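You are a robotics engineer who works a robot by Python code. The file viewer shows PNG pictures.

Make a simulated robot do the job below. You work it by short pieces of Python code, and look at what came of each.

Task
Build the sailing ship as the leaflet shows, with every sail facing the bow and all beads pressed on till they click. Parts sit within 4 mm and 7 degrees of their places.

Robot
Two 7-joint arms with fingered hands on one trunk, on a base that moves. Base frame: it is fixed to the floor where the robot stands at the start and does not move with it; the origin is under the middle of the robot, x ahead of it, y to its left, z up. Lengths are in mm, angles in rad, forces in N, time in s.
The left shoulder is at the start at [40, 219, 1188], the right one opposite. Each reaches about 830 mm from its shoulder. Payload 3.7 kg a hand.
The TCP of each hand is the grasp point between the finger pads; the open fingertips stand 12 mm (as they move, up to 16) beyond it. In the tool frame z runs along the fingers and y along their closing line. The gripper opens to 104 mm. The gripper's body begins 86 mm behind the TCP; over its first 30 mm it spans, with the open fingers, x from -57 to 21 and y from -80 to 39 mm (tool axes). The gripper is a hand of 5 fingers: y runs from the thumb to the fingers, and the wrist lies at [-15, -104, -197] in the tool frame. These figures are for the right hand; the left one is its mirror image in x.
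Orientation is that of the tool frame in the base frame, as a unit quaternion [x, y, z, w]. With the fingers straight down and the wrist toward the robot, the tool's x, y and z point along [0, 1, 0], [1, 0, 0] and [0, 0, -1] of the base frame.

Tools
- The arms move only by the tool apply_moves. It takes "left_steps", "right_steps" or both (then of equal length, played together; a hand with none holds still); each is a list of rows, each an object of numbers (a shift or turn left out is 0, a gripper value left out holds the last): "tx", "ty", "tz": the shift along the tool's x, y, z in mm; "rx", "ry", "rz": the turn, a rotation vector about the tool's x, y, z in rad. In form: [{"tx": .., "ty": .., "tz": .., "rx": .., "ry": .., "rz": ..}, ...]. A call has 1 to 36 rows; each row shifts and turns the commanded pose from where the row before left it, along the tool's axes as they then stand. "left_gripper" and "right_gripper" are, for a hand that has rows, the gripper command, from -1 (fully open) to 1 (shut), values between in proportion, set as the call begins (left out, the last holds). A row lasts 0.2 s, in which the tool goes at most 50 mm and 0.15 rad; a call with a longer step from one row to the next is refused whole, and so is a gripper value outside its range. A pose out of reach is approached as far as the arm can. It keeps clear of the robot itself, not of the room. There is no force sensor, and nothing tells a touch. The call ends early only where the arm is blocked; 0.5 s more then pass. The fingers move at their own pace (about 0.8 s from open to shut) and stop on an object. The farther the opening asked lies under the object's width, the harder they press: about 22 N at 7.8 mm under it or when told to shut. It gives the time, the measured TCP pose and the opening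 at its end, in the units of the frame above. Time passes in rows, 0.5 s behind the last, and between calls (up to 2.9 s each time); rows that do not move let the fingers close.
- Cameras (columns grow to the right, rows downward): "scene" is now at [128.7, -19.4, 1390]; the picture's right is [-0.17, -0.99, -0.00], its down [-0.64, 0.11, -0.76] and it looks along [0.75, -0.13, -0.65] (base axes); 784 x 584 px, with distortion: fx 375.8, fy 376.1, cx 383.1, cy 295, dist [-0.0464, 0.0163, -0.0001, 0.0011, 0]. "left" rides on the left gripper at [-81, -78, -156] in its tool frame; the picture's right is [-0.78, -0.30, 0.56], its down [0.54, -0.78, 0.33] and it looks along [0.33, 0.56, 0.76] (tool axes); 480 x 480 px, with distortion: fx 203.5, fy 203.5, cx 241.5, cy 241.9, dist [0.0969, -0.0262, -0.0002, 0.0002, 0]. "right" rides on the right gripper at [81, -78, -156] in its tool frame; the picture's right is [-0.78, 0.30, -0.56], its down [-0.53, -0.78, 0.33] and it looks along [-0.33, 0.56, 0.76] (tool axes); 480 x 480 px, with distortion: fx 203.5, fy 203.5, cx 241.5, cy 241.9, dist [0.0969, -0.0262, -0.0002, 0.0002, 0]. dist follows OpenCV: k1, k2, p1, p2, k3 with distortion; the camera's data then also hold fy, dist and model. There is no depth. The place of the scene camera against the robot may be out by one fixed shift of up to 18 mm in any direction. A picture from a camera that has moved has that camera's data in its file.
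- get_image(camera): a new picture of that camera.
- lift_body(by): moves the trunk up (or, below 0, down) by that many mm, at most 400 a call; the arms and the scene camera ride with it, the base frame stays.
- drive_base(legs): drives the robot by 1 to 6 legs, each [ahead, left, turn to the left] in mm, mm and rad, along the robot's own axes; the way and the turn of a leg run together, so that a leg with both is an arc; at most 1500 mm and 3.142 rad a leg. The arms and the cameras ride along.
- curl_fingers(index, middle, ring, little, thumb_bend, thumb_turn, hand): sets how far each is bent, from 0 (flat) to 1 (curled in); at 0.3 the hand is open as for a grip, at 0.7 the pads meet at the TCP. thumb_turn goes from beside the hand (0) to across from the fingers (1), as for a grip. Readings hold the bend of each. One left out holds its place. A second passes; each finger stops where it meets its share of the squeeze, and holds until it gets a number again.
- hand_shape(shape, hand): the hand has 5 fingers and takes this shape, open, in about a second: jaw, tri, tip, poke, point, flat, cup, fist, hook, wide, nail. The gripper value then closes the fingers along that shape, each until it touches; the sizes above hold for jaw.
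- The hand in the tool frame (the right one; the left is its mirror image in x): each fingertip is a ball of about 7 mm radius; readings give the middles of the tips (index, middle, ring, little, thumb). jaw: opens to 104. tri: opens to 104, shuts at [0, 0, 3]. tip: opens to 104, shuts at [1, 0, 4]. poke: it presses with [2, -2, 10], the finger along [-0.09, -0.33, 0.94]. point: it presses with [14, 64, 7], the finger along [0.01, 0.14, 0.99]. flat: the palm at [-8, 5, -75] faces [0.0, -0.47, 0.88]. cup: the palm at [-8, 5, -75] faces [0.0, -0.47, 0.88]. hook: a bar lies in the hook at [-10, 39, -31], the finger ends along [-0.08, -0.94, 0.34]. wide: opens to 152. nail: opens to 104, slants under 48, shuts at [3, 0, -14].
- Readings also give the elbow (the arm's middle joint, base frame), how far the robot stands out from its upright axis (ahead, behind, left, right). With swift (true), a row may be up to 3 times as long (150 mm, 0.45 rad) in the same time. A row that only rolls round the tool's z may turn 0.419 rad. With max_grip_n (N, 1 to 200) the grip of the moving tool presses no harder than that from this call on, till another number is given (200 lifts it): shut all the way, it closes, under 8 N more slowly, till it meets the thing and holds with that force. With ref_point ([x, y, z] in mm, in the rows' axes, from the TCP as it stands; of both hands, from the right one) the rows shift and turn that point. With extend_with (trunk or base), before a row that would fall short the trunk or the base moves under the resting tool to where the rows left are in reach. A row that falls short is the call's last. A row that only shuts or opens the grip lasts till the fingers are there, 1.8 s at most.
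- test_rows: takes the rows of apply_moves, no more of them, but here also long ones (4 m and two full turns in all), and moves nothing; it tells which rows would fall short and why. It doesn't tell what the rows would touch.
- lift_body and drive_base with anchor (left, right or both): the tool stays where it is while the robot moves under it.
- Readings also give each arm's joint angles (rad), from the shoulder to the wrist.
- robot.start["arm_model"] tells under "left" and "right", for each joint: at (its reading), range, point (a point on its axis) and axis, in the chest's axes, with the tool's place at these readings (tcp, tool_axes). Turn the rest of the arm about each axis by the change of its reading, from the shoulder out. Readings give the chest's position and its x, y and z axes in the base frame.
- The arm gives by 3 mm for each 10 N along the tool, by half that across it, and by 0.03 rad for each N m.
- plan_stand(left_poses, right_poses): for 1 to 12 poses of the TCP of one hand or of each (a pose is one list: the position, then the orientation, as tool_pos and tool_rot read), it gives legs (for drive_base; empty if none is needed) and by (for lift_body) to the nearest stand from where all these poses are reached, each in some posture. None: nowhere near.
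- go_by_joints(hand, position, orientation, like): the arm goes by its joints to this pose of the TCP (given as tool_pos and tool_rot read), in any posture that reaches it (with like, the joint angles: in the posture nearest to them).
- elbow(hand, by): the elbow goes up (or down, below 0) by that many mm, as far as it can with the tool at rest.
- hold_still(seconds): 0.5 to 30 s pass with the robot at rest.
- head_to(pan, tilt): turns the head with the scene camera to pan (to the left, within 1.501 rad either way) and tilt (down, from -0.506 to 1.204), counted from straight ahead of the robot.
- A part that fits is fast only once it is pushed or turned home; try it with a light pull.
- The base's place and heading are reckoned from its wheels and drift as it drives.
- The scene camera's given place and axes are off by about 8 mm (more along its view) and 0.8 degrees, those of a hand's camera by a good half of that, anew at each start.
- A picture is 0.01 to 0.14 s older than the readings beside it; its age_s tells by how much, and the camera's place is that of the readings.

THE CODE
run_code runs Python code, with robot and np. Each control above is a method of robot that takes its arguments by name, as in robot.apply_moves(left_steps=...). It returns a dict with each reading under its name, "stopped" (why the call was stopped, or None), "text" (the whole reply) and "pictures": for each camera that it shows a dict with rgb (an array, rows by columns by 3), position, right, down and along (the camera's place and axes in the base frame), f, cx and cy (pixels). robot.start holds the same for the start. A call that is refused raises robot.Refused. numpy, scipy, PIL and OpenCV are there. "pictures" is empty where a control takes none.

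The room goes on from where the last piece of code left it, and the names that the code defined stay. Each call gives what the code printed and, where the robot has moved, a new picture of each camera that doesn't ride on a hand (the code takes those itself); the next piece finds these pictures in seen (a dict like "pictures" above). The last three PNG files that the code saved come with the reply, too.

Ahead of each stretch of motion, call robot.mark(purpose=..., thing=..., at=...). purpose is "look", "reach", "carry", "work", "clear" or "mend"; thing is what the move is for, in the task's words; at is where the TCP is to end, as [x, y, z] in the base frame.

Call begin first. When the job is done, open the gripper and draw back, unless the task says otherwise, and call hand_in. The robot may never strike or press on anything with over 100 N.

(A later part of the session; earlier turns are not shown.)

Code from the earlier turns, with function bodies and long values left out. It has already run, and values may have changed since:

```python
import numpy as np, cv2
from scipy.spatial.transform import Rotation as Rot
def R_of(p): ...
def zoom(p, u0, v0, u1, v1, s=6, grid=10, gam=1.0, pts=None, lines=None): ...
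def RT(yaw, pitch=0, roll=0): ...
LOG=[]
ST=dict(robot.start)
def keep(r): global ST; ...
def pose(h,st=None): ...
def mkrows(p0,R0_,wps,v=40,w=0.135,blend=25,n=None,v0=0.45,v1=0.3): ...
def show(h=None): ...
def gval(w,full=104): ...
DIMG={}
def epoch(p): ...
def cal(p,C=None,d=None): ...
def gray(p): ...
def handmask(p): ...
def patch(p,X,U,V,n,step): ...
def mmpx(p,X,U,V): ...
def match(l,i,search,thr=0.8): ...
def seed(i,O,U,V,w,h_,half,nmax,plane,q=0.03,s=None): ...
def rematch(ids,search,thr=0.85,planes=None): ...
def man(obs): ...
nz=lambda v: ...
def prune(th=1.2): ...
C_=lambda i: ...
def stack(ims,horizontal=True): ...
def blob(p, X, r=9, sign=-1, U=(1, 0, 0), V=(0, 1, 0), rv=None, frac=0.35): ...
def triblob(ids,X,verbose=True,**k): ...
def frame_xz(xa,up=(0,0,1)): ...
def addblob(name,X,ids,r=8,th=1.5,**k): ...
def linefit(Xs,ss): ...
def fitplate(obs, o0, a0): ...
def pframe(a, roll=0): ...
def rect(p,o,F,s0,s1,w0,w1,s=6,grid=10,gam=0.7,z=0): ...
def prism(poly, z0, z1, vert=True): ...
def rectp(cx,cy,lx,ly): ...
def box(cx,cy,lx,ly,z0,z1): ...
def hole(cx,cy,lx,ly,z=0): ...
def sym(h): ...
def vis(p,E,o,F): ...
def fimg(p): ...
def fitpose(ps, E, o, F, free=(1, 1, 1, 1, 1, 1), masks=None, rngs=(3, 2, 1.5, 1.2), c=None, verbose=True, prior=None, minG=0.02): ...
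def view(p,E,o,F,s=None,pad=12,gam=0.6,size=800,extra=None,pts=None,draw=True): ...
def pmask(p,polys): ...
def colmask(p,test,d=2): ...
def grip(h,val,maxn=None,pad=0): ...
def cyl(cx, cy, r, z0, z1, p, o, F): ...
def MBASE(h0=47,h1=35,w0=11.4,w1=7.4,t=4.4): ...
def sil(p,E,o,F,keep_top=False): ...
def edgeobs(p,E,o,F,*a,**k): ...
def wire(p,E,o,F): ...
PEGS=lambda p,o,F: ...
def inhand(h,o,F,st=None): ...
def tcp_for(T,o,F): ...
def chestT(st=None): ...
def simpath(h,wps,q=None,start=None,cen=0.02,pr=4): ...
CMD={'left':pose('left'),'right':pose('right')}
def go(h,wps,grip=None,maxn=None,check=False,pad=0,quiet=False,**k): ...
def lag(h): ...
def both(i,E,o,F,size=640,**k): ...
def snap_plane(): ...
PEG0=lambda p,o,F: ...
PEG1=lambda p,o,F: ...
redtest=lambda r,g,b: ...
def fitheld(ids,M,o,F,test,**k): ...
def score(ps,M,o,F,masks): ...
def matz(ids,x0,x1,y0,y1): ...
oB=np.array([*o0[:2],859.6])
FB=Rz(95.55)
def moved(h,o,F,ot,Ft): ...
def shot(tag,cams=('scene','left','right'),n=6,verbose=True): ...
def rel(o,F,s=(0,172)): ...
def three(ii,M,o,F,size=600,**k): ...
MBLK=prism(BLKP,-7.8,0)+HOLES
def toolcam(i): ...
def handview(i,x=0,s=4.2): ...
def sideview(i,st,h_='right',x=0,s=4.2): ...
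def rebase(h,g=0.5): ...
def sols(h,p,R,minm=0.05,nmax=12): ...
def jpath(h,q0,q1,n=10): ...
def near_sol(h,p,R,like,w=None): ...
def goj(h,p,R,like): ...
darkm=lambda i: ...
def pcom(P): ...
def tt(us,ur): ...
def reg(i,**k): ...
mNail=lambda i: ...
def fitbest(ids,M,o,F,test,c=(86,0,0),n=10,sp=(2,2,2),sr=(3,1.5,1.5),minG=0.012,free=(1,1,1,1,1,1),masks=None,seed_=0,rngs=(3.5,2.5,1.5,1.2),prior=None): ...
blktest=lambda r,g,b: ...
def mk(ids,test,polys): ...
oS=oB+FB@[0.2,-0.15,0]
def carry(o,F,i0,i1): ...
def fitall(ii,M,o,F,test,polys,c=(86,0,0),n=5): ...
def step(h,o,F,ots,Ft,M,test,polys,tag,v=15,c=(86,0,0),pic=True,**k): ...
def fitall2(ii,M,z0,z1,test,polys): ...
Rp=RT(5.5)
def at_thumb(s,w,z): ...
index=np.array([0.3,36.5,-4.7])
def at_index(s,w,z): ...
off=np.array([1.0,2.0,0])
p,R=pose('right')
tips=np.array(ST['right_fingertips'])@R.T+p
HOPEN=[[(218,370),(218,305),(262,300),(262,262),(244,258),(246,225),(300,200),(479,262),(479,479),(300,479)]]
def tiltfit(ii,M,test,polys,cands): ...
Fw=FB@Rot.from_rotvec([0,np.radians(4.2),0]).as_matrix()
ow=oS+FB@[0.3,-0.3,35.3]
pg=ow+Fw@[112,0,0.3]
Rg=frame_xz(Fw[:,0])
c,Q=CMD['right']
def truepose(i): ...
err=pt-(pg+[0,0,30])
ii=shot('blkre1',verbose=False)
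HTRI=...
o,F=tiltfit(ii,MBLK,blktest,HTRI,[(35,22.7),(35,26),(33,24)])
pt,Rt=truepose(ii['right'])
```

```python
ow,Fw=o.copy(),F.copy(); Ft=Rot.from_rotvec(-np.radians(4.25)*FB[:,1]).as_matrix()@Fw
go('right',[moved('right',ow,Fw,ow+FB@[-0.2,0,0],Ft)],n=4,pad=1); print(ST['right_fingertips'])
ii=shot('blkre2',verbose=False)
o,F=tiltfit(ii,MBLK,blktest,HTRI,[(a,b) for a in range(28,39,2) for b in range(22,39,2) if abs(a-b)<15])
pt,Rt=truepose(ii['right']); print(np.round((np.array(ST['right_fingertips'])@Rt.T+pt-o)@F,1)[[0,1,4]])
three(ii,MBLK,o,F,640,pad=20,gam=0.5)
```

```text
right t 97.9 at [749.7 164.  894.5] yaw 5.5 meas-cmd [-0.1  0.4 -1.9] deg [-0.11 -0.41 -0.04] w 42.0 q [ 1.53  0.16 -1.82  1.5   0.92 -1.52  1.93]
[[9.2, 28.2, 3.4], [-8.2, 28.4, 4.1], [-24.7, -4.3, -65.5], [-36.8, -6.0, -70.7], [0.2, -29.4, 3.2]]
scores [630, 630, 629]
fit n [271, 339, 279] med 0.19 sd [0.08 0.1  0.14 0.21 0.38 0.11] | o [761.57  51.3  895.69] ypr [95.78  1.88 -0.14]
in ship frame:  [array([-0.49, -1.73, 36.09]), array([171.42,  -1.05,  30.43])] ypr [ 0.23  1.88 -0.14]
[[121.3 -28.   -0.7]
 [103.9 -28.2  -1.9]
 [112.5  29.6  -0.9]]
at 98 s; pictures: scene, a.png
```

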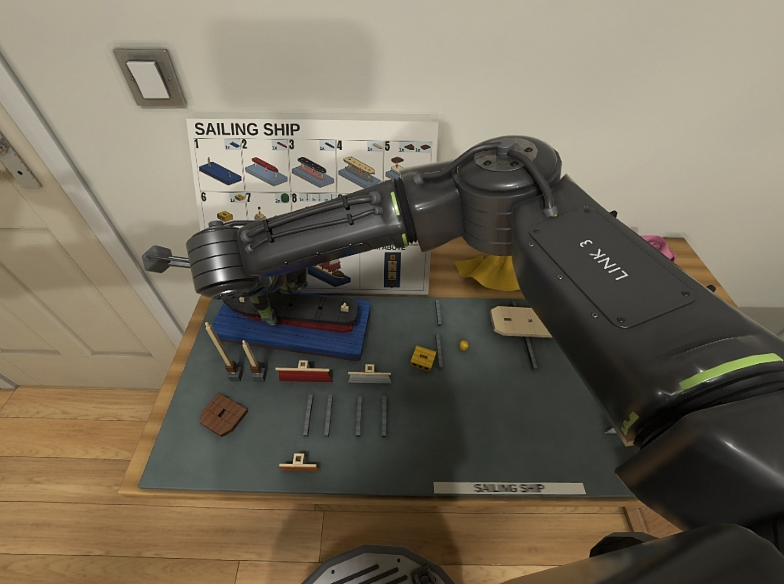

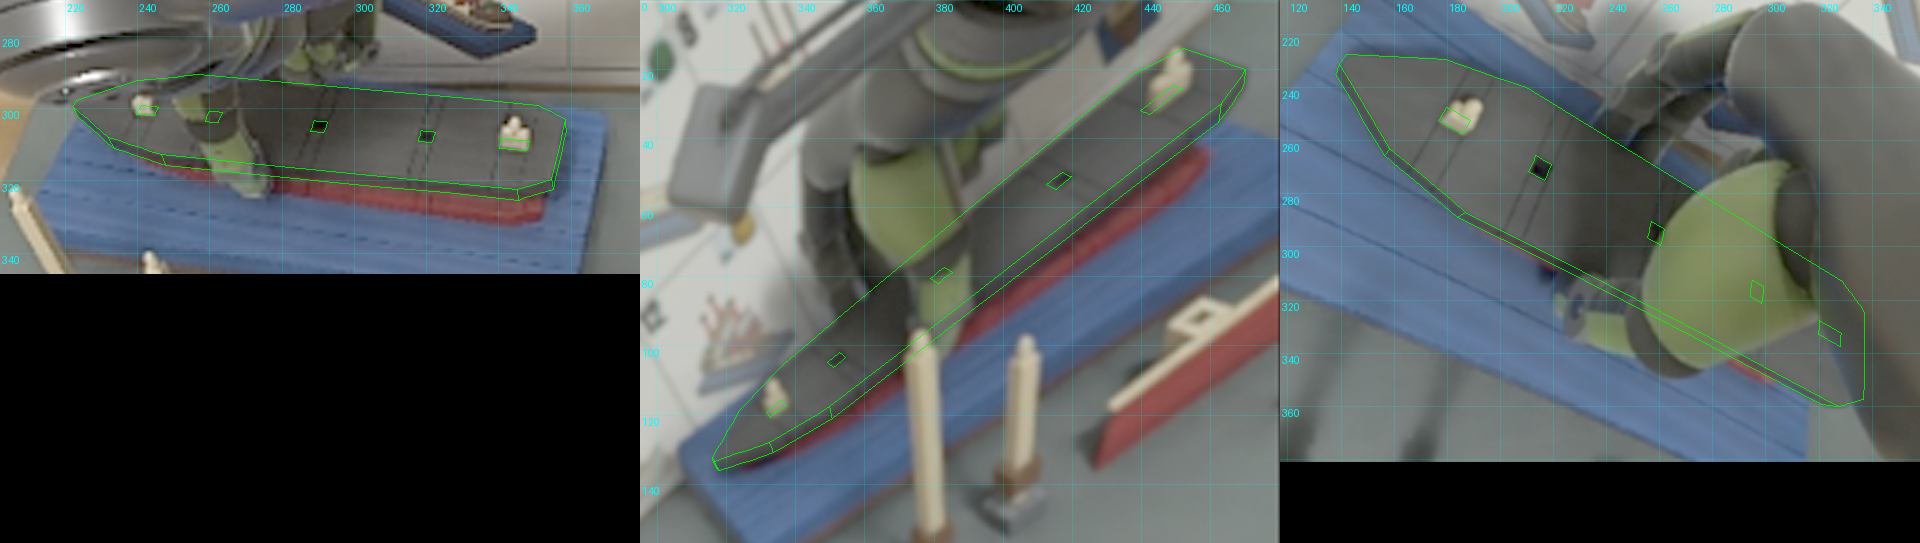

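```python
def basepoly(s0=-36,s1=222,w=53,c=2.5): return [(s0+c,-w),(s1-c,-w),(s1,-w+c),(s1,w-c),(s1-c,w),(s0+c,w),(s0,w-c),(s0,-w+c)]
stack([rect(C_(i),oB,FB,-50,240,-65,65,s=3,gam=0.6) for i in (41,ii['left'])]).save('b.png')
Rl=RT(-60); tipsL=np.array([2.5,59,3.5]); pl=oS+FB@[205,38,10.5]-Rl@tipsL; print(pl)
robot.mark(purpose='mend',thing='base of the ship',at=pl.tolist())
CMD['left']=pose('left')
keep(robot.hand_shape(shape='tri',hand='left'))
go('left',[([590,335,1000],RT(-40)),(pl+[-8,10,70],Rl),(pl+[0,0,35],Rl)],v=45,blend=25,check=True,pad=1); print(ST['left_fingertips'])
ii=shot('lefthold0')
pt,Rt=truepose(ii['left']); tipsw=np.array(ST['left_fingertips'])@Rt.T+pt; print(np.round((tipsw-oS)@FB,1))
zoom(C_(ii['left']),150,20,480,350,s=3,gam=0.6,pts=tipsw).save('a.png')
```

```text
[670.62144251 302.03957076 873.6       ]
left t 102.4 at [666.4 300.  909.9] yaw -60.0 meas-cmd [-4.2 -2.   1.3] deg [-0.03  0.11  0.02] w 102.0 q [ 1.09  0.54 -0.93  1.18  1.63 -1.47 -1.14]
[[-9.2, 58.1, 3.3], [8.8, 59.1, 4.3], [25.7, -7.0, -54.5], [36.4, -7.3, -61.5], [0.0, -60.3, 1.3]]
reg 91 scene n 106 med 0.07 [-0.1  0.1 -0.5  0.6 -0.6  0.9]
reg 92 left n 56 med 0.15 [-0.4 -0.2  0.8  0.   0.8  0.5]
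reg 93 right n 70 med 0.16 [ 0.6 -0.9 -0.1 -1.4  1.3 -0.2]
[[199.3  53.9  47.6]
 [205.8  37.2  46.6]
 [273.   49.  105.4]
 [277.7  39.4 112.4]
 [310.8  94.7  49.7]]
at 102 s; pictures: scene, b.png, a.png
```

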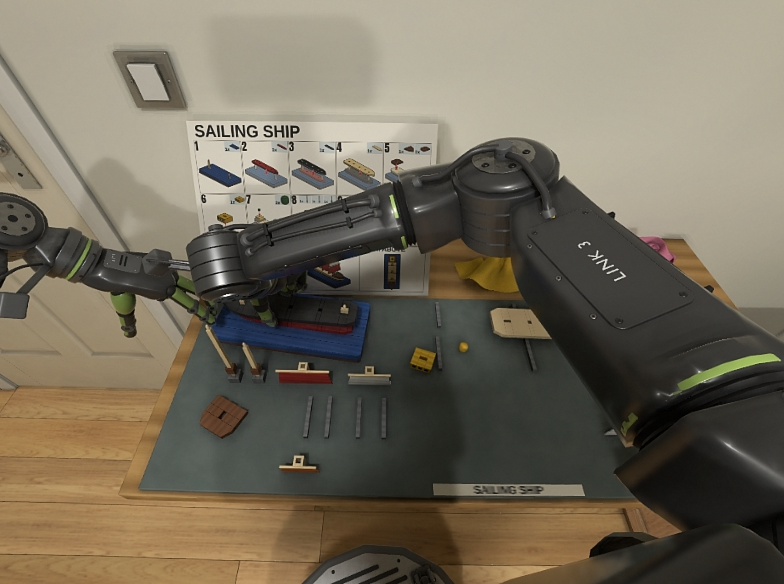

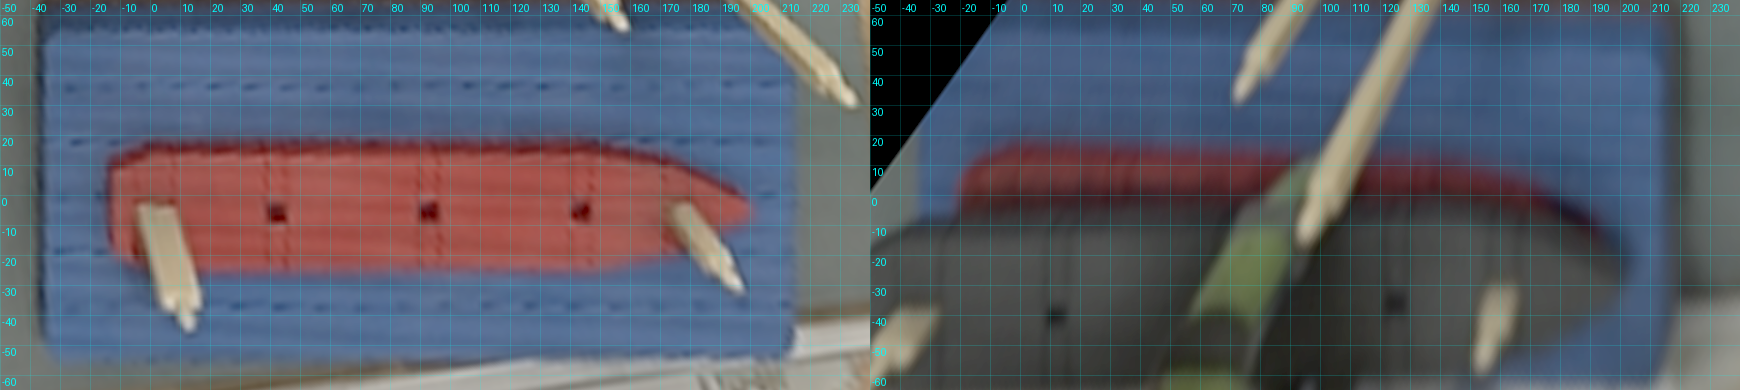

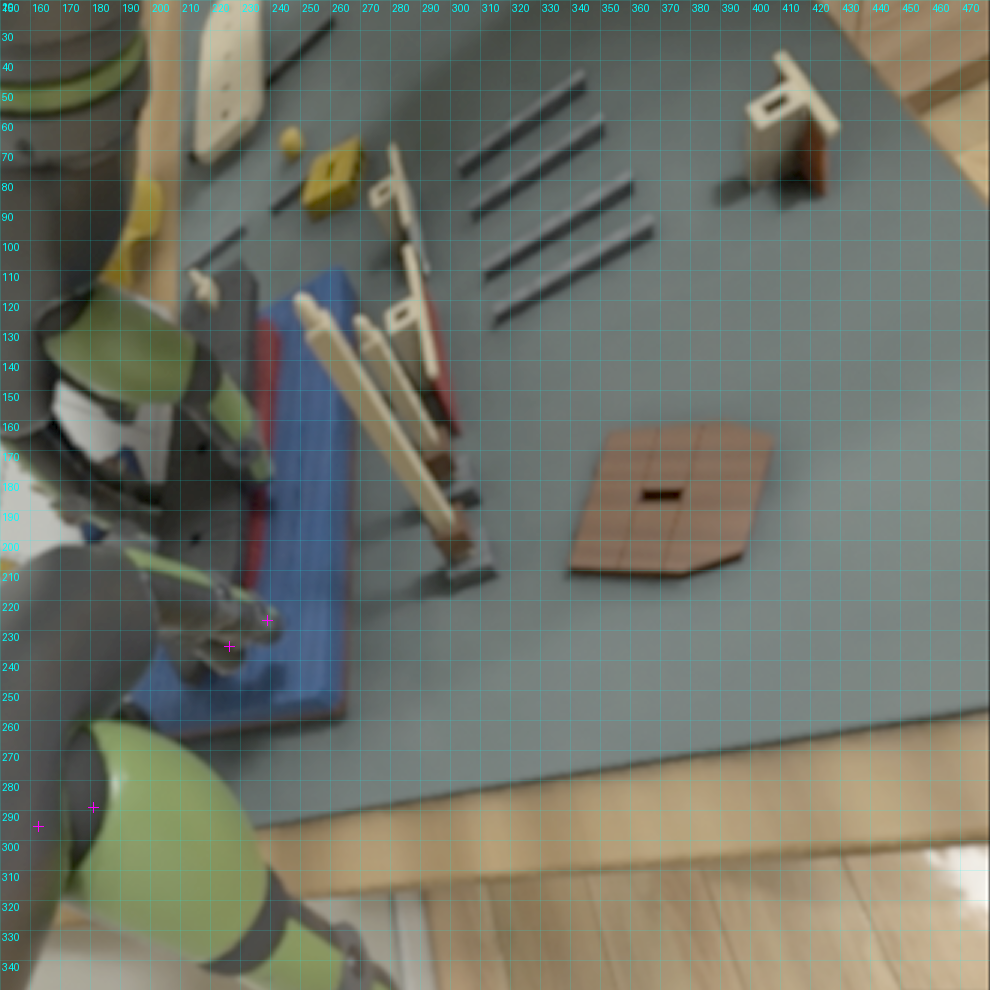

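```python
c,Q=CMD['left']; d=FB@[-2,-8,0]
go('left',[(c+d+[0,0,-18],Q),(c+d+[0,0,-41],Q)],v=7,blend=5,v0=0.8,v1=0.5,pad=1); lag('right'); print(ST['left_fingertips'],ST['right_fingertips'])
ii=shot('lefthold1')
pt,Rt=truepose(ii['left']); tipsw=np.array(ST['left_fingertips'])@Rt.T+pt; print(np.round((tipsw-oS)@FB,1)[:2])
ii2={k:ii[k] for k in ('scene','right')}
o,F=tiltfit(ii2,MBLK,blktest,HTRI,[(a,b) for a in range(28,39,2) for b in range(22,39,2) if abs(a-b)<15])
pt,Rt=truepose(ii['right']); print(np.round((np.array(ST['right_fingertips'])@Rt.T+pt-o)@F,1)[[0,1,4]])
stack([view(C_(i),MBLK,o,F,size=800,pad=25,gam=0.5,extra=wire(C_(i),PEGS,oB,FB)) for i in ii2.values()]).save('a.png')
```

```text
left t 104.5 at [676.  300.3 872.5] yaw -60.0 meas-cmd [-2.8 -0.5  4.9] deg [-0.58 -0.51  0.02] w 102.1 q [ 1.05  0.48 -0.93  1.08  1.61 -1.42 -1.23]
right t 104.5 at [750.  162.8 899.5] yaw 5.5 meas-cmd [ 0.2 -0.8  3.1] deg [ 0.21 -0.4  -0.04] w 36.5 q [ 1.53  0.16 -1.82  1.5   0.92 -1.52  1.93]
[[-9.2, 58.1, 3.3], [9.3, 59.7, 3.5], [25.7, -7.0, -54.5], [36.4, -7.3, -61.5], [0.0, -60.3, 1.3]] [[9.5, 23.0, 2.8], [-9.0, 25.8, 3.0], [-25.3, -4.9, -63.4], [-37.5, -5.9, -69.3], [1.1, -24.0, 1.6]]
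reg 94 scene n 106 med 0.08 [-0.2 -0.1 -0.9  1.1 -1.1  1.2]
reg 95 left n 48 med 0.17 [-0.8 -0.5 -0.1  0.1  1.1 -1.5]
reg 96 right n 74 med 0.15 [ 1.3 -0.9  0.9 -1.6 -0.7 -0.3]
[[198.1  44.9  10.1]
 [204.3  27.4  10. ]]
scores [341, 330, 327]
fit n [275, 248] med 0.18 sd [0.11 0.13 0.23 0.32 0.55 0.15] | o [761.52  51.95 895.81] ypr [9.578e+01 4.520e+00 3.000e-02]
in ship frame:  [array([ 0.16, -1.74, 36.21]), array([171.63,  -1.04,  22.66])] ypr [0.23 4.52 0.03]
[[119.  -24.1  11.6]
 [100.6 -26.8   9.9]
 [110.8  23.   11.8]]
at 104 s; pictures: scene, a.png
```

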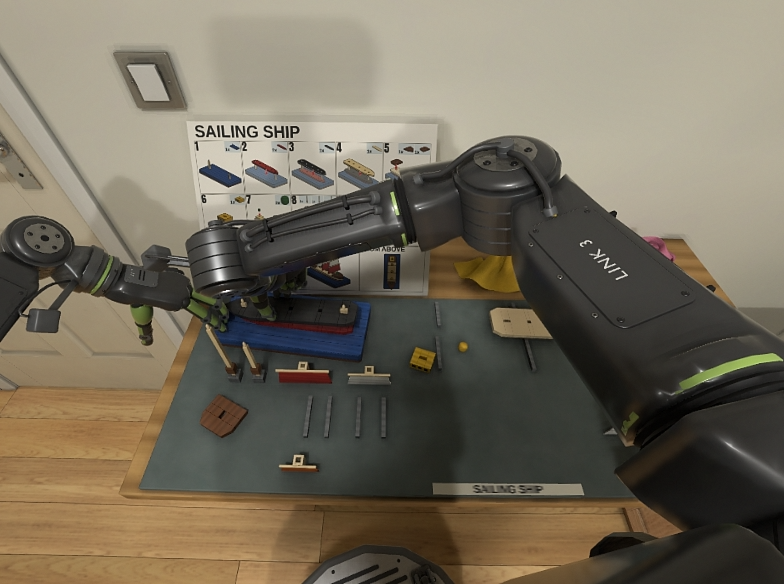

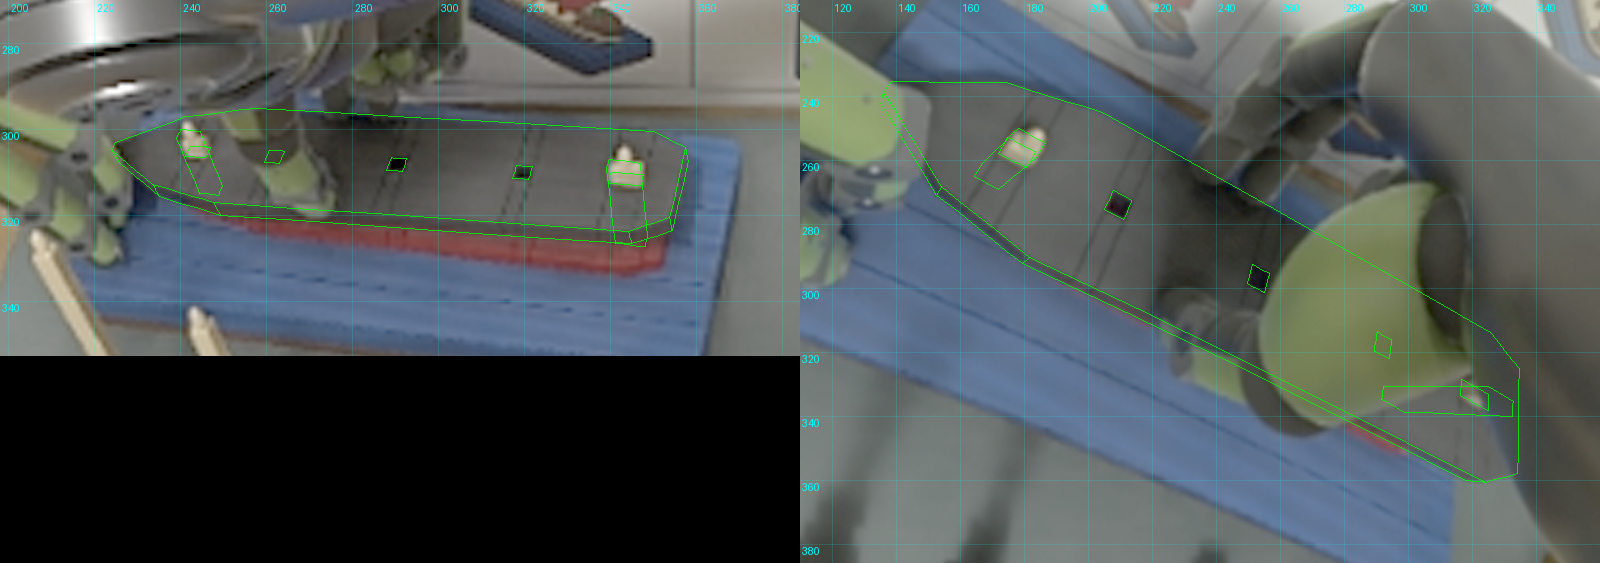

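```python
c,Q=CMD['right']; pt,Rt=truepose(ii['right']); Rp=RT(5.6,1.0)
offR=np.array([-0.6,0.8,0])     # command minus true place, from the last free poses
pg=oS+FB@[152,-1.0,15.2]+offR
robot.mark(purpose='mend',thing='black hull plate',at=pg.tolist())
go('right',[(c+[0,0,7],Q)],n=3,grip=gval(64),pad=1)
go('right',[(pg+[0,0,24],Rp),(pg,Rp)],v=12,blend=8,check=True,pad=1); lag('left'); print(ST['right_fingertips'])
grip('right',1,24,pad=4); lag('right')
ii=shot('deep1',verbose=False)
pt,Rt=truepose(ii['right']); print(np.round((np.array(ST['right_fingertips'])@Rt.T+pt-o)@F,1)[[0,1,4]])
stack([zoom(C_(ii['scene']),120,220,380,360,s=3.5,gam=0.5),zoom(C_(ii['left']),150,100,300,270,s=3,gam=0.5),zoom(C_(ii['right']),140,210,300,360,s=3.3,gam=0.5)]).save('a.png')
```

```text
right t 105.7 at [749.1 161.9 902.4] yaw 5.7 meas-cmd [-0.7 -1.7 -1. ] deg [ 0.04 -0.08  0.13] w 64.4 q [ 1.54  0.16 -1.81  1.51  0.93 -1.53  1.93]
right t 107.7 at [742.7 203.7 873.6] yaw 5.6 meas-cmd [-2.9 -0.3 -1.2] deg [-0.13 -0.06 -0.01] w 64.1 q [ 1.46  0.01 -1.82  1.28  0.88 -1.48  1.89]
left t 107.7 at [676.7 298.1 873. ] yaw -60.0 meas-cmd [-2.1 -2.7  5.4] deg [-0.58 -0.51  0.02] w 102.0 q [ 1.05  0.48 -0.93  1.08  1.61 -1.42 -1.23]
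[[8.6, 38.8, 4.4], [-9.3, 39.7, 4.1], [-24.5, -7.5, -54.8], [-36.5, -8.5, -61.6], [0.5, -39.6, 2.8]]
right [743.9 204.1 873.7] yaw 5.8 z-axis [ 0.011 -0.002 -1.   ] w 33.5 q [ 1.46  0.01 -1.82  1.28  0.89 -1.47  1.88] elbow [699.9, -100.4, 1149.8]
t 110.8 stopped None chest [292.8, -120.0, 1188.4]
[[8.2, 24.4, 4.2], [-9.0, 23.1, 4.2], [-24.8, -4.5, -65.2], [-37.4, -5.7, -70.0], [0.2, -25.4, 2.4]]
right t 110.8 at [743.9 204.1 873.7] yaw 5.8 meas-cmd [-1.7  0.1 -1.1] deg [-0.23  0.34  0.24] w 33.5 q [ 1.46  0.01 -1.82  1.28  0.89 -1.47  1.88]
[[161.  -23.  -12.8]
 [143.8 -21.7 -14.1]
 [152.9  26.9 -12.2]]
at 111 s; pictures: scene, a.png
```

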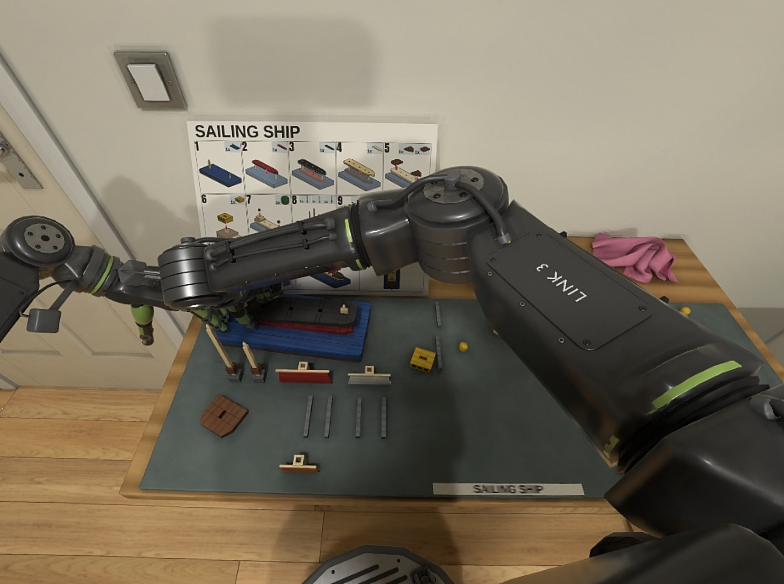

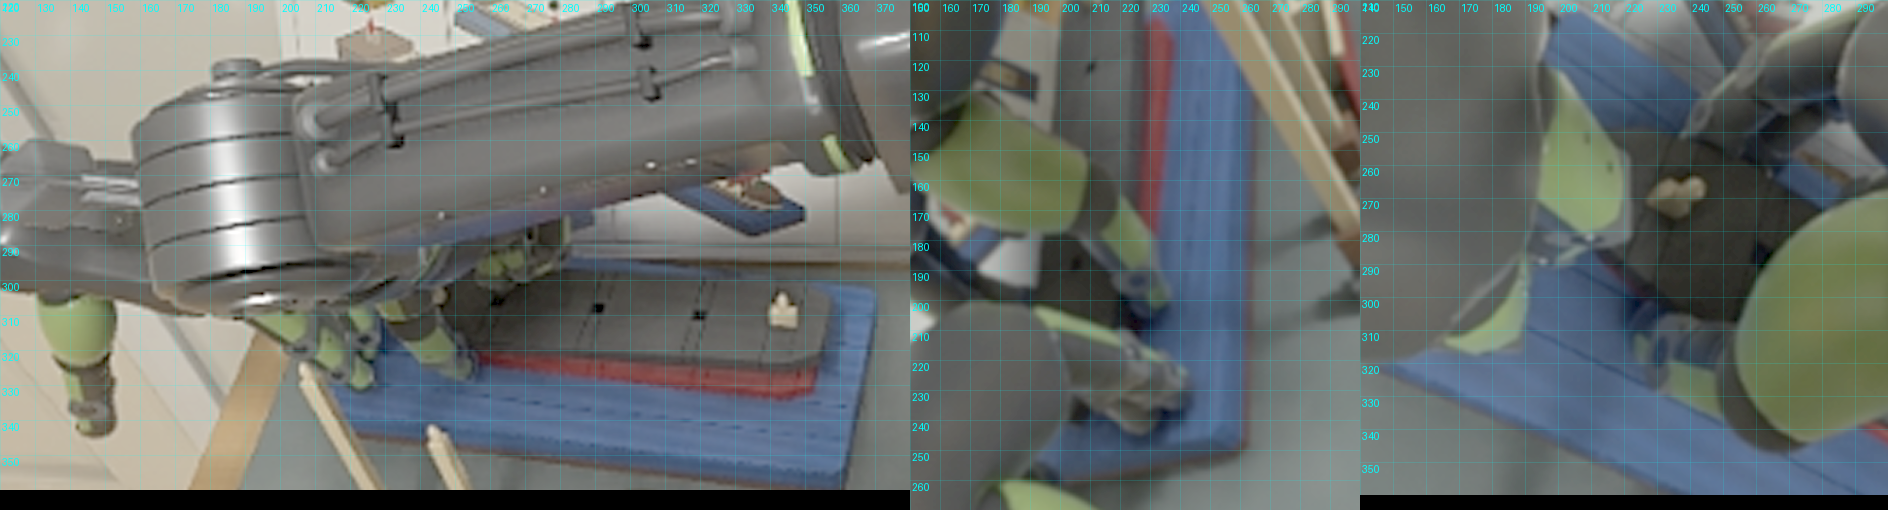

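```python
c,Q=CMD['right']
go('right',[(c+[0,0,6.5],Rot.from_rotvec(-np.radians(2)*FB[:,1]).as_matrix()@Q)],n=2,v0=1,v1=1,pad=1); lag('left'); print(ST['right_fingertips'])
ii=shot('deep2',verbose=False)
stack([zoom(C_(ii['scene']),200,270,380,370,s=6,gam=0.5,lines=wire(C_(ii['scene']),PEGS,oB,FB)),zoom(C_(ii['right']),180,220,300,340,s=5,gam=0.5)]).save('a.png')
```

```text
right t 111.9 at [742.9 204.2 875.2] yaw 5.7 meas-cmd [-2.7  0.2 -6.1] deg [-0.49 -0.34  0.16] w 33.5 q [ 1.46  0.04 -1.82  1.32  0.86 -1.47  1.92]
left t 111.9 at [678.6 297.8 874.3] yaw -59.9 meas-cmd [-0.2 -3.   6.7] deg [-0.66 -0.65  0.13] w 101.4 q [ 1.05  0.48 -0.93  1.08  1.61 -1.41 -1.22]
[[8.2, 24.4, 4.2], [-9.0, 23.1, 4.2], [-26.1, -4.6, -64.8], [-37.4, -5.7, -71.1], [0.2, -25.4, 2.4]]
at 112 s; pictures: scene, a.png
```

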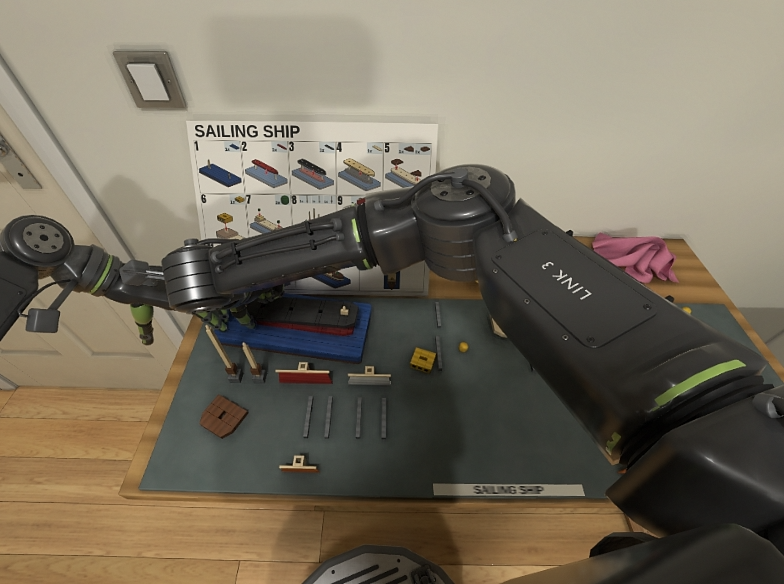

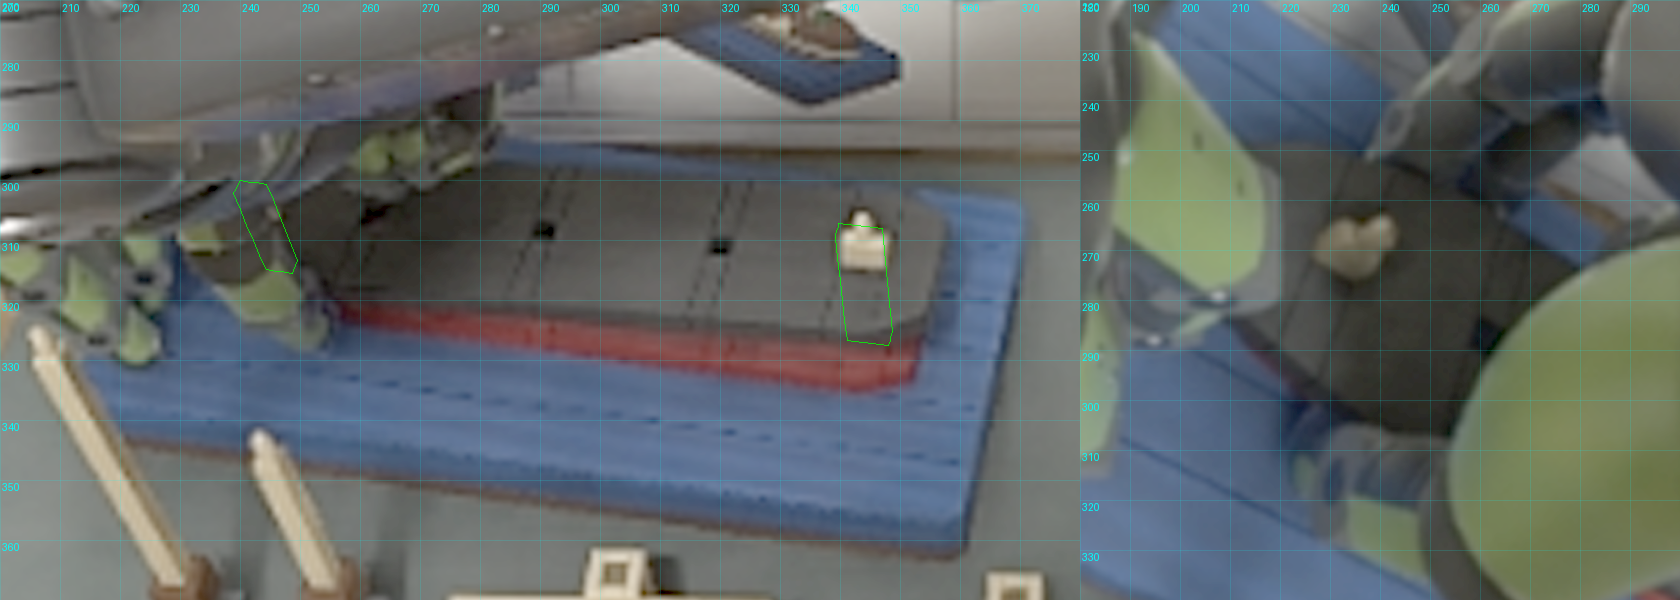

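```python
def go2(wl,wr,n,pad=1,**kw):
    rl=mkrows(*CMD['left'],wl,n=n,v0=1,v1=0.7,blend=1)+[{'tz':0.0}]*pad; rr=mkrows(*CMD['right'],wr,n=n,v0=1,v1=0.7,blend=1)+[{'tz':0.0}]*pad
    r=keep(robot.apply_moves(left_steps=rl,right_steps=rr,**kw))
    if r['stopped']: print('STOPPED',r['stopped']); CMD['left']=pose('left'); CMD['right']=pose('right'); show(); raise RuntimeError
    CMD['left']=(np.array(wl[-1][0],float),wl[-1][1]); CMD['right']=(np.array(wr[-1][0],float),wr[-1][1]); lag('left'); lag('right')
c,Q=CMD['right']; cl,Ql=CMD['left']
go2([(cl+[0,0,-3],Ql)],[(c+[0,0,4],Rot.from_rotvec(-np.radians(2)*FB[:,1]).as_matrix()@Q)],2); print(ST['right_fingertips'])
ii=shot('deep3',verbose=False)
stack([zoom(C_(ii['scene']),200,270,380,370,s=6,gam=0.5,lines=wire(C_(ii['scene']),PEGS,oB,FB)),zoom(C_(ii['right']),180,220,300,340,s=5,gam=0.5)]).save('a.png')
```

```text
left t 112.7 at [679.9 297.9 872.2] yaw -60.0 meas-cmd [ 1.1 -2.9  7.6] deg [-1.26 -1.05  0.02] w 102.2 q [ 1.05  0.48 -0.92  1.08  1.61 -1.41 -1.23]
right t 112.7 at [743.5 203.8 879.4] yaw 5.6 meas-cmd [-2.1 -0.2 -5.9] deg [-0.3  -0.35  0.1 ] w 32.9 q [ 1.46  0.06 -1.81  1.37  0.84 -1.46  1.96]
[[8.5, 24.2, 4.1], [-9.3, 23.0, 2.4], [-24.9, -4.4, -64.8], [-37.4, -5.7, -71.1], [0.2, -25.4, 2.4]]
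at 113 s; pictures: scene, a.png
```

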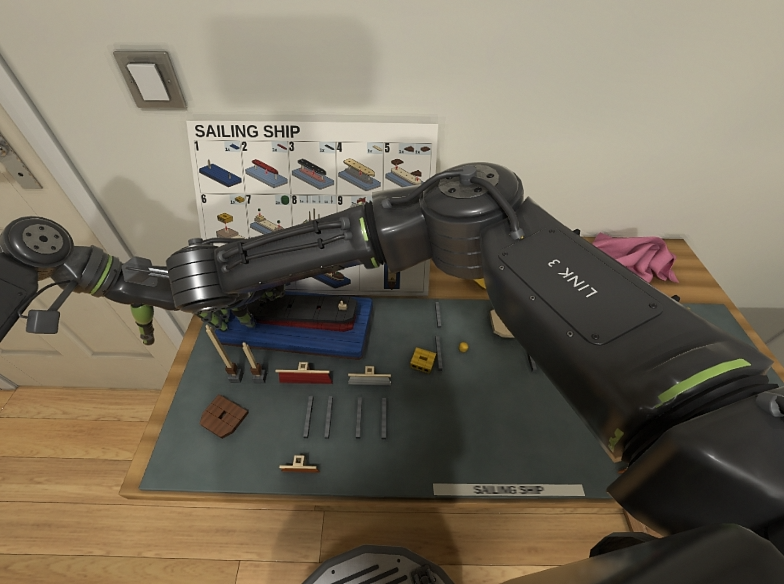

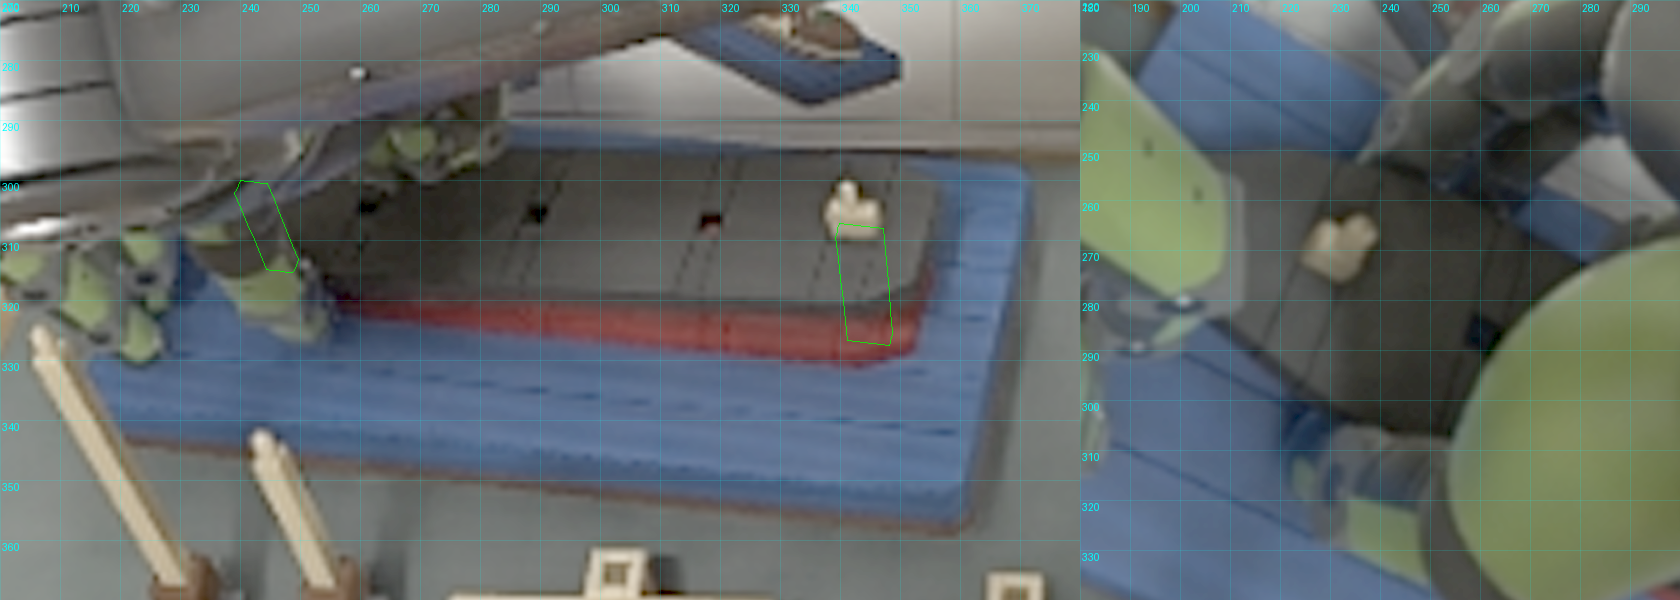

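```python
c,Q=CMD['right']; cl,Ql=CMD['left']
cR0=c+[0,0,-10.0]; QR0=Rot.from_rotvec(np.radians(4)*FB[:,1]).as_matrix()@Q
go2([(cl+[0,0,5],Ql)],[(cR0,QR0)],3,pad=0)
Rl2=RT(-60,15); tipL=np.array([0,59,3.7])
offL=np.array([3.5,1.8,-1.0])
def at_tipL(s,w,z): return oS+FB@[s,w,z+10.0]-Rl2@tipL+offL
cl,Ql=CMD['left']
go('left',[(cl+[0,0,13],Ql),(at_tipL(184,36,9),Rl2),(at_tipL(184,36,3),Rl2)],v=12,blend=5,check=True,pad=1); print(ST['left_fingertips'])
ii=shot('deep4',verbose=False)
pt,Rt=truepose(ii['left']); tipsw=np.array(ST['left_fingertips'])@Rt.T+pt; print(np.round((tipsw-oS)@FB,1),tipsw[4])
stack([zoom(C_(ii['scene']),160,270,380,370,s=4.5,gam=0.5,lines=wire(C_(ii['scene']),PEGS,oB,FB)),zoom(C_(ii['right']),160,220,300,340,s=3.7,gam=0.5),zoom(C_(ii['left']),170,150,280,270,s=3.7,gam=0.5)]).save('a.png')
```

```text
left t 113.5 at [678.2 299.4 872.7] yaw -60.0 meas-cmd [-0.6 -1.4  3.1] deg [-0.69 -0.54  0.02] w 101.6 q [ 1.05  0.48 -0.93  1.08  1.61 -1.42 -1.22]
right t 113.5 at [744.5 204.4 874. ] yaw 5.8 meas-cmd [-1.1  0.4 -1.3] deg [ 0.04 -0.21  0.15] w 32.8 q [ 1.46  0.02 -1.81  1.3   0.87 -1.48  1.9 ]
left t 115.1 at [679.3 282.5 862.3] yaw -60.2 meas-cmd [-1.5 -1.   2.4] deg [ 0.25  0.02 -0.17] w 102.1 q [ 0.96  0.48 -0.84  1.01  1.79 -1.38 -1.39]
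[[-9.2, 58.1, 3.3], [8.7, 58.2, 4.0], [25.7, -7.0, -54.5], [36.4, -7.3, -61.5], [0.0, -60.3, 1.3]]
[[181.7  43.3  13.7]
 [188.9  26.9  13.1]
 [266.9  43.5  53.1]
 [273.1  34.6  59.8]
 [290.4  82.2 -14.5]] [650.07476044 332.93152075 845.13102731]
at 115 s; pictures: scene, a.png
```

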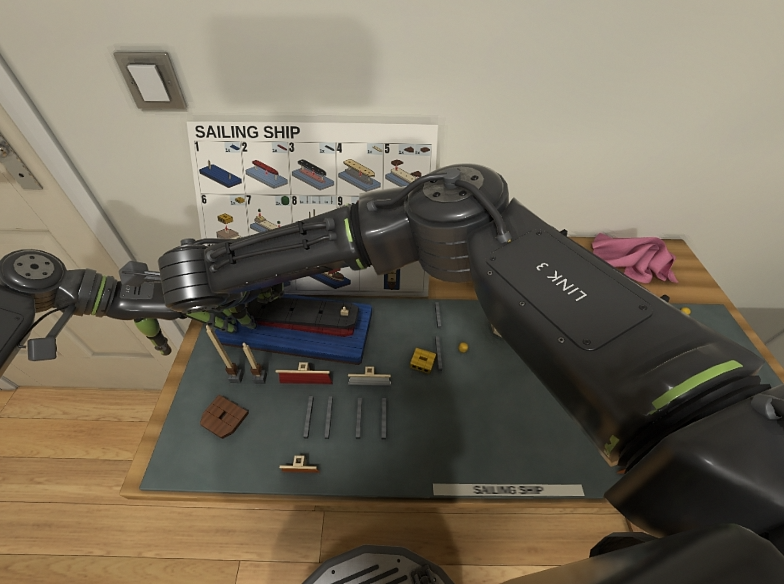

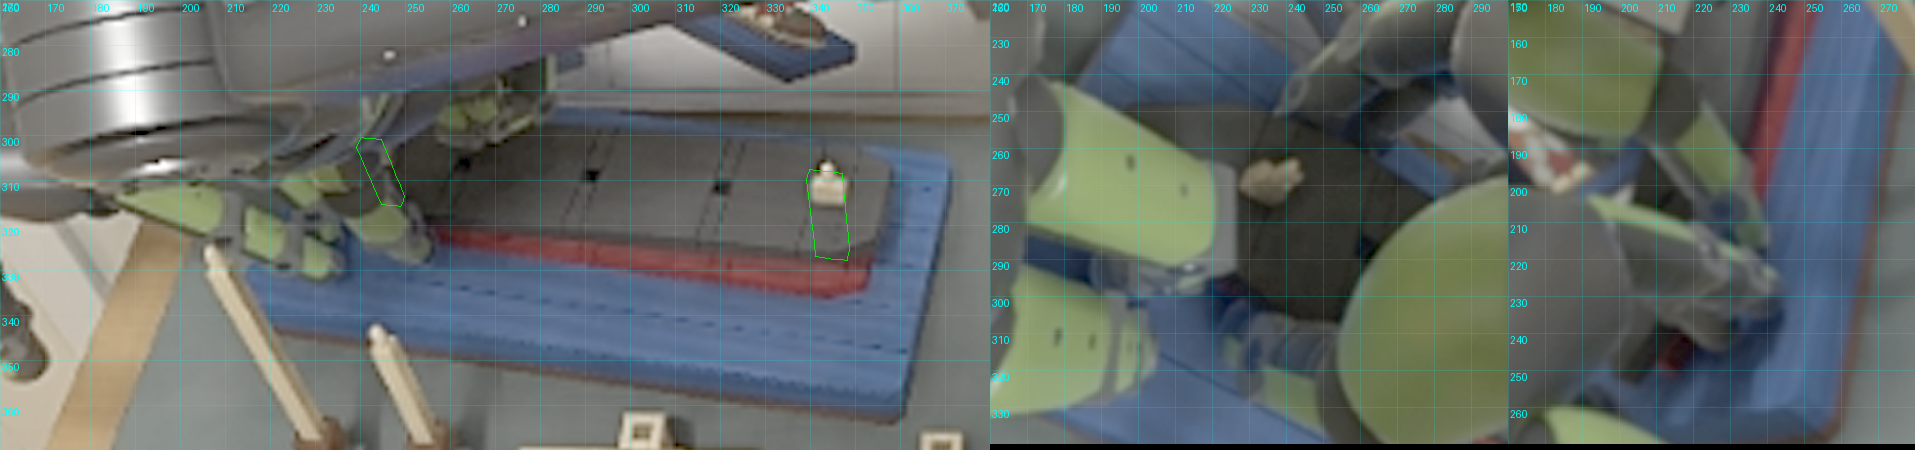

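```python
cl,Ql=CMD['left']; c,Q=CMD['right']
go2([(cl+FB@[0,1.5,-10],Ql)],[(c+[0,0,1],Q)],3,pad=0)
p,R=pose('left'); print(np.round((np.array(ST['left_fingertips'])@R.T+p-oS)@FB,1)[[0,1,4]])
cl,Ql=CMD['left']; c,Q=CMD['right']
go2([(cl+[0,0,-1],Ql)],[(c+[0,0,8.5],Rot.from_rotvec(-np.radians(3.5)*FB[:,1]).as_matrix()@Q)],3); print(ST['right_fingertips'])
ii=shot('deep5',verbose=False)
stack([zoom(C_(ii['scene']),160,270,380,370,s=5.5,gam=0.5,lines=wire(C_(ii['scene']),PEGS,oB,FB)),zoom(C_(ii['right']),160,220,300,340,s=4.5,gam=0.5)]).save('a.png')
```

```text
left t 116.0 at [677.7 283.3 855.7] yaw -59.9 meas-cmd [-1.6 -0.   5.8] deg [-0.49 -0.38  0.08] w 102.0 q [ 0.94  0.48 -0.83  1.    1.79 -1.37 -1.42]
right t 116.0 at [744.6 203.3 874.3] yaw 5.7 meas-cmd [-1.  -0.7 -2. ] deg [-0.14  0.1   0.08] w 32.7 q [ 1.47  0.01 -1.83  1.29  0.89 -1.47  1.9 ]
[[182.8  44.3   8.5]
 [188.8  26.8   9.7]
 [290.9  83.4 -21.4]]
left t 117.3 at [678.3 282.2 856.8] yaw -60.2 meas-cmd [-1.  -1.1  7.9] deg [-1.14 -1.06 -0.08] w 101.2 q [ 0.93  0.48 -0.82  1.    1.8  -1.37 -1.42]
right t 117.3 at [746.  202.2 879.1] yaw 5.6 meas-cmd [ 0.4 -1.8 -5.7] deg [-0.28 -0.48  0.09] w 32.4 q [ 1.47  0.05 -1.82  1.36  0.85 -1.45  1.95]
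[[8.5, 24.2, 4.1], [-8.2, 24.7, 3.6], [-24.9, -4.4, -64.8], [-37.4, -5.7, -71.1], [-1.9, -25.5, 2.3]]
at 117 s; pictures: scene, a.png
```

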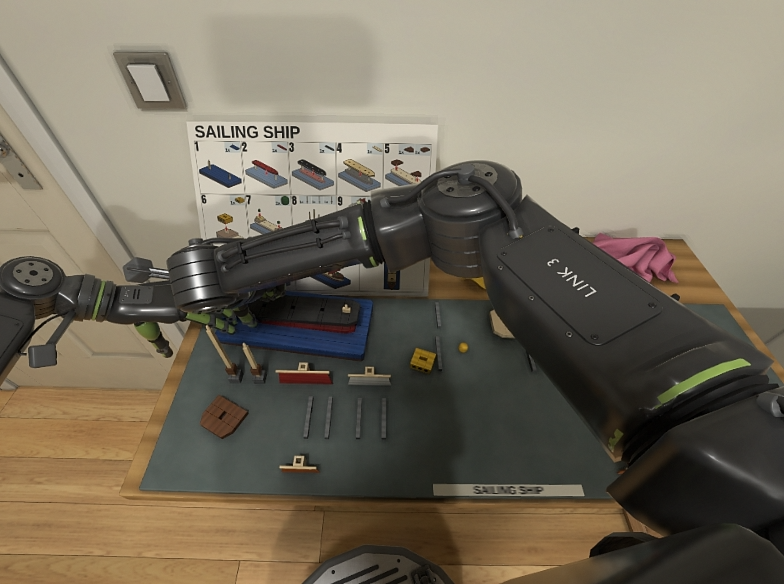

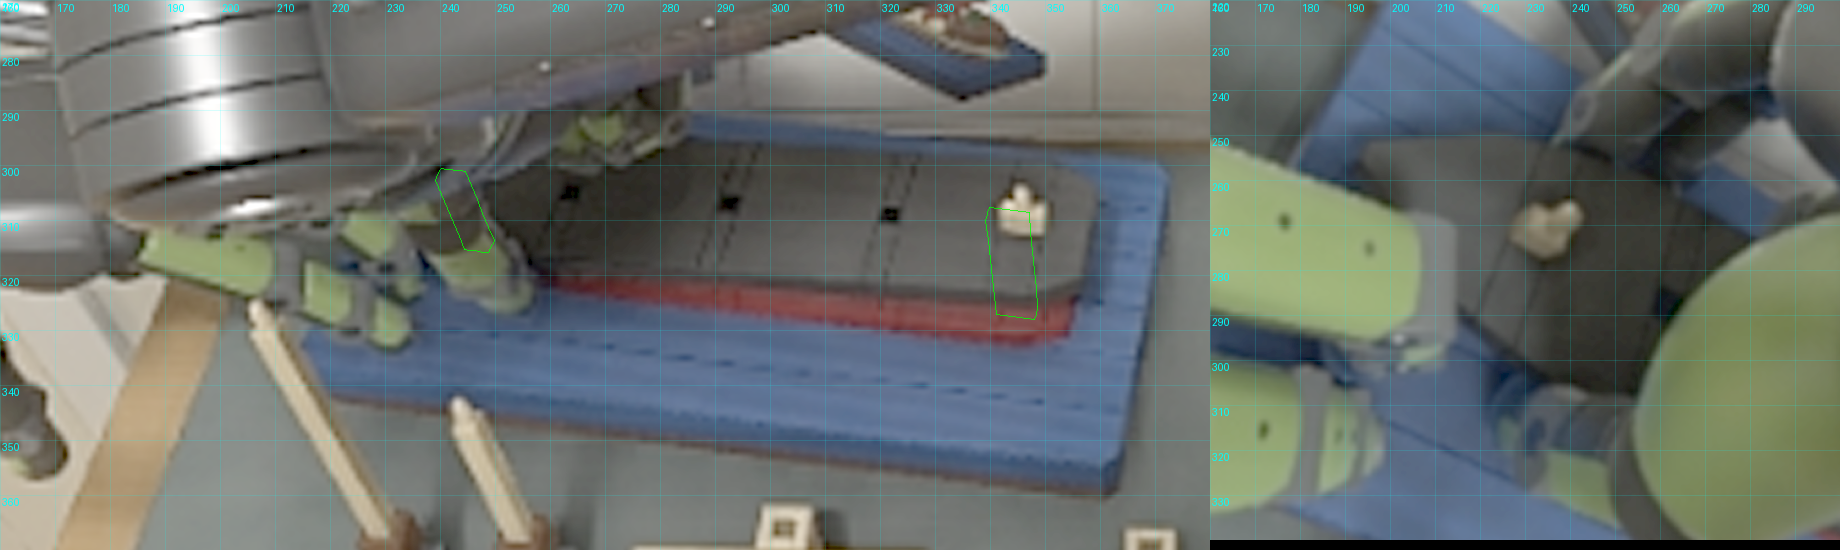

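```python
cl,Ql=CMD['left']
QR1=Rot.from_rotvec(-np.radians(4.5)*FB[:,1]).as_matrix()@QR0; cR1=cR0+[0,0,1.0]
go2([(cl+[0,0,5],Ql)],[(cR1,QR1)],3,pad=0)
cl,Ql=CMD['left']; Rl3=RT(-60,18)
go('left',[(cl+[-6,12,30],Ql),(cl+[-4,45,75],Rl3)],v=30,blend=10)
keep(robot.hand_shape(shape='point',hand='left')); print(ST['left_fingertips'],ST['left_bend'])
ii=shot('point0')
# the base as it lies now
BASEM=prism(basepoly(-36,212,54),-18,0)
bluetest=lambda r,g,b:(b>1.45*r)&(b>40)
o_,F_=fitpose([C_(i) for i in (41,39,7,8,25)],BASEM,oB,FB,masks=[colmask(C_(i),bluetest,2) for i in (41,39,7,8,25)],free=(1,1,1,0,0,1),c=(86,0,0)); print(FB.T@(o_-oB))
ids=list(ii.values()); o_,F_=fitpose([C_(i) for i in ids],BASEM,oB,FB,masks=[colmask(C_(i),bluetest,2) for i in ids],free=(1,1,0,0,0,1),c=(86,0,0),rngs=(4,3,2,1.5)); rel(o_,F_)
stack([view(C_(i),BASEM,o_,F_,size=640,gam=0.5,extra=wire(C_(i),PEGS,o_,F_)) for i in ids]).save('a.png')
```

```text
left t 118.4 at [678.1 282.3 858.2] yaw -60.1 meas-cmd [-1.2 -1.   4.3] deg [-0.48 -0.4  -0.03] w 101.2 q [ 0.94  0.48 -0.83  1.01  1.79 -1.37 -1.4 ]
right t 118.4 at [744.9 203.9 875. ] yaw 5.8 meas-cmd [-0.7 -0.1 -1.3] deg [-0.39 -0.46  0.26] w 32.5 q [ 1.46  0.06 -1.82  1.36  0.84 -1.44  1.96]
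left t 119.8 at [673.3 327.6 930.3] yaw -59.9 meas-cmd [-2.  -0.7  1.4] deg [ 0.05 -0.14  0.18] w 101.2 q [ 1.06  0.52 -0.76  0.92  1.85 -1.53 -1.4 ]
[[-15.1, 64.4, -1.2], [10.0, -8.5, -55.2], [25.3, -10.8, -56.7], [38.4, -10.5, -60.7], [-18.0, 33.3, -26.7]] [0.28, 0.99, 0.96, 0.96, 1.0, 0.62]
reg 112 scene n 121 med 0.07 [-0.   0.  -0.3  0.4 -0.5  1.2]
reg 113 left n 78 med 0.16 [-0.9  0.6 -0.1  0.3  0.6 -1.1]
reg 114 right n 63 med 0.21 [ 1.9 -1.1 -0.9  0.1  1.4 -0.2]
fit n [355, 354, 357, 371, 355] med 0.44 sd [0.13 0.1  0.13 0.11] | o [759.22  53.88 860.71] ypr [95.61  0.    0.  ]
[2.30787994 0.35963028 1.10920306]
fit n [284, 120, 426] med 0.41 sd [0.04 0.08 0.05] | o [760.22  51.89 859.6 ] ypr [95.43  0.    0.  ]
in ship frame:  [array([ 0.23, -0.44,  0.  ]), array([172.23,  -0.79,   0.  ])] ypr [-0.12  0.    0.  ]
at 121 s; pictures: scene, a.png
```

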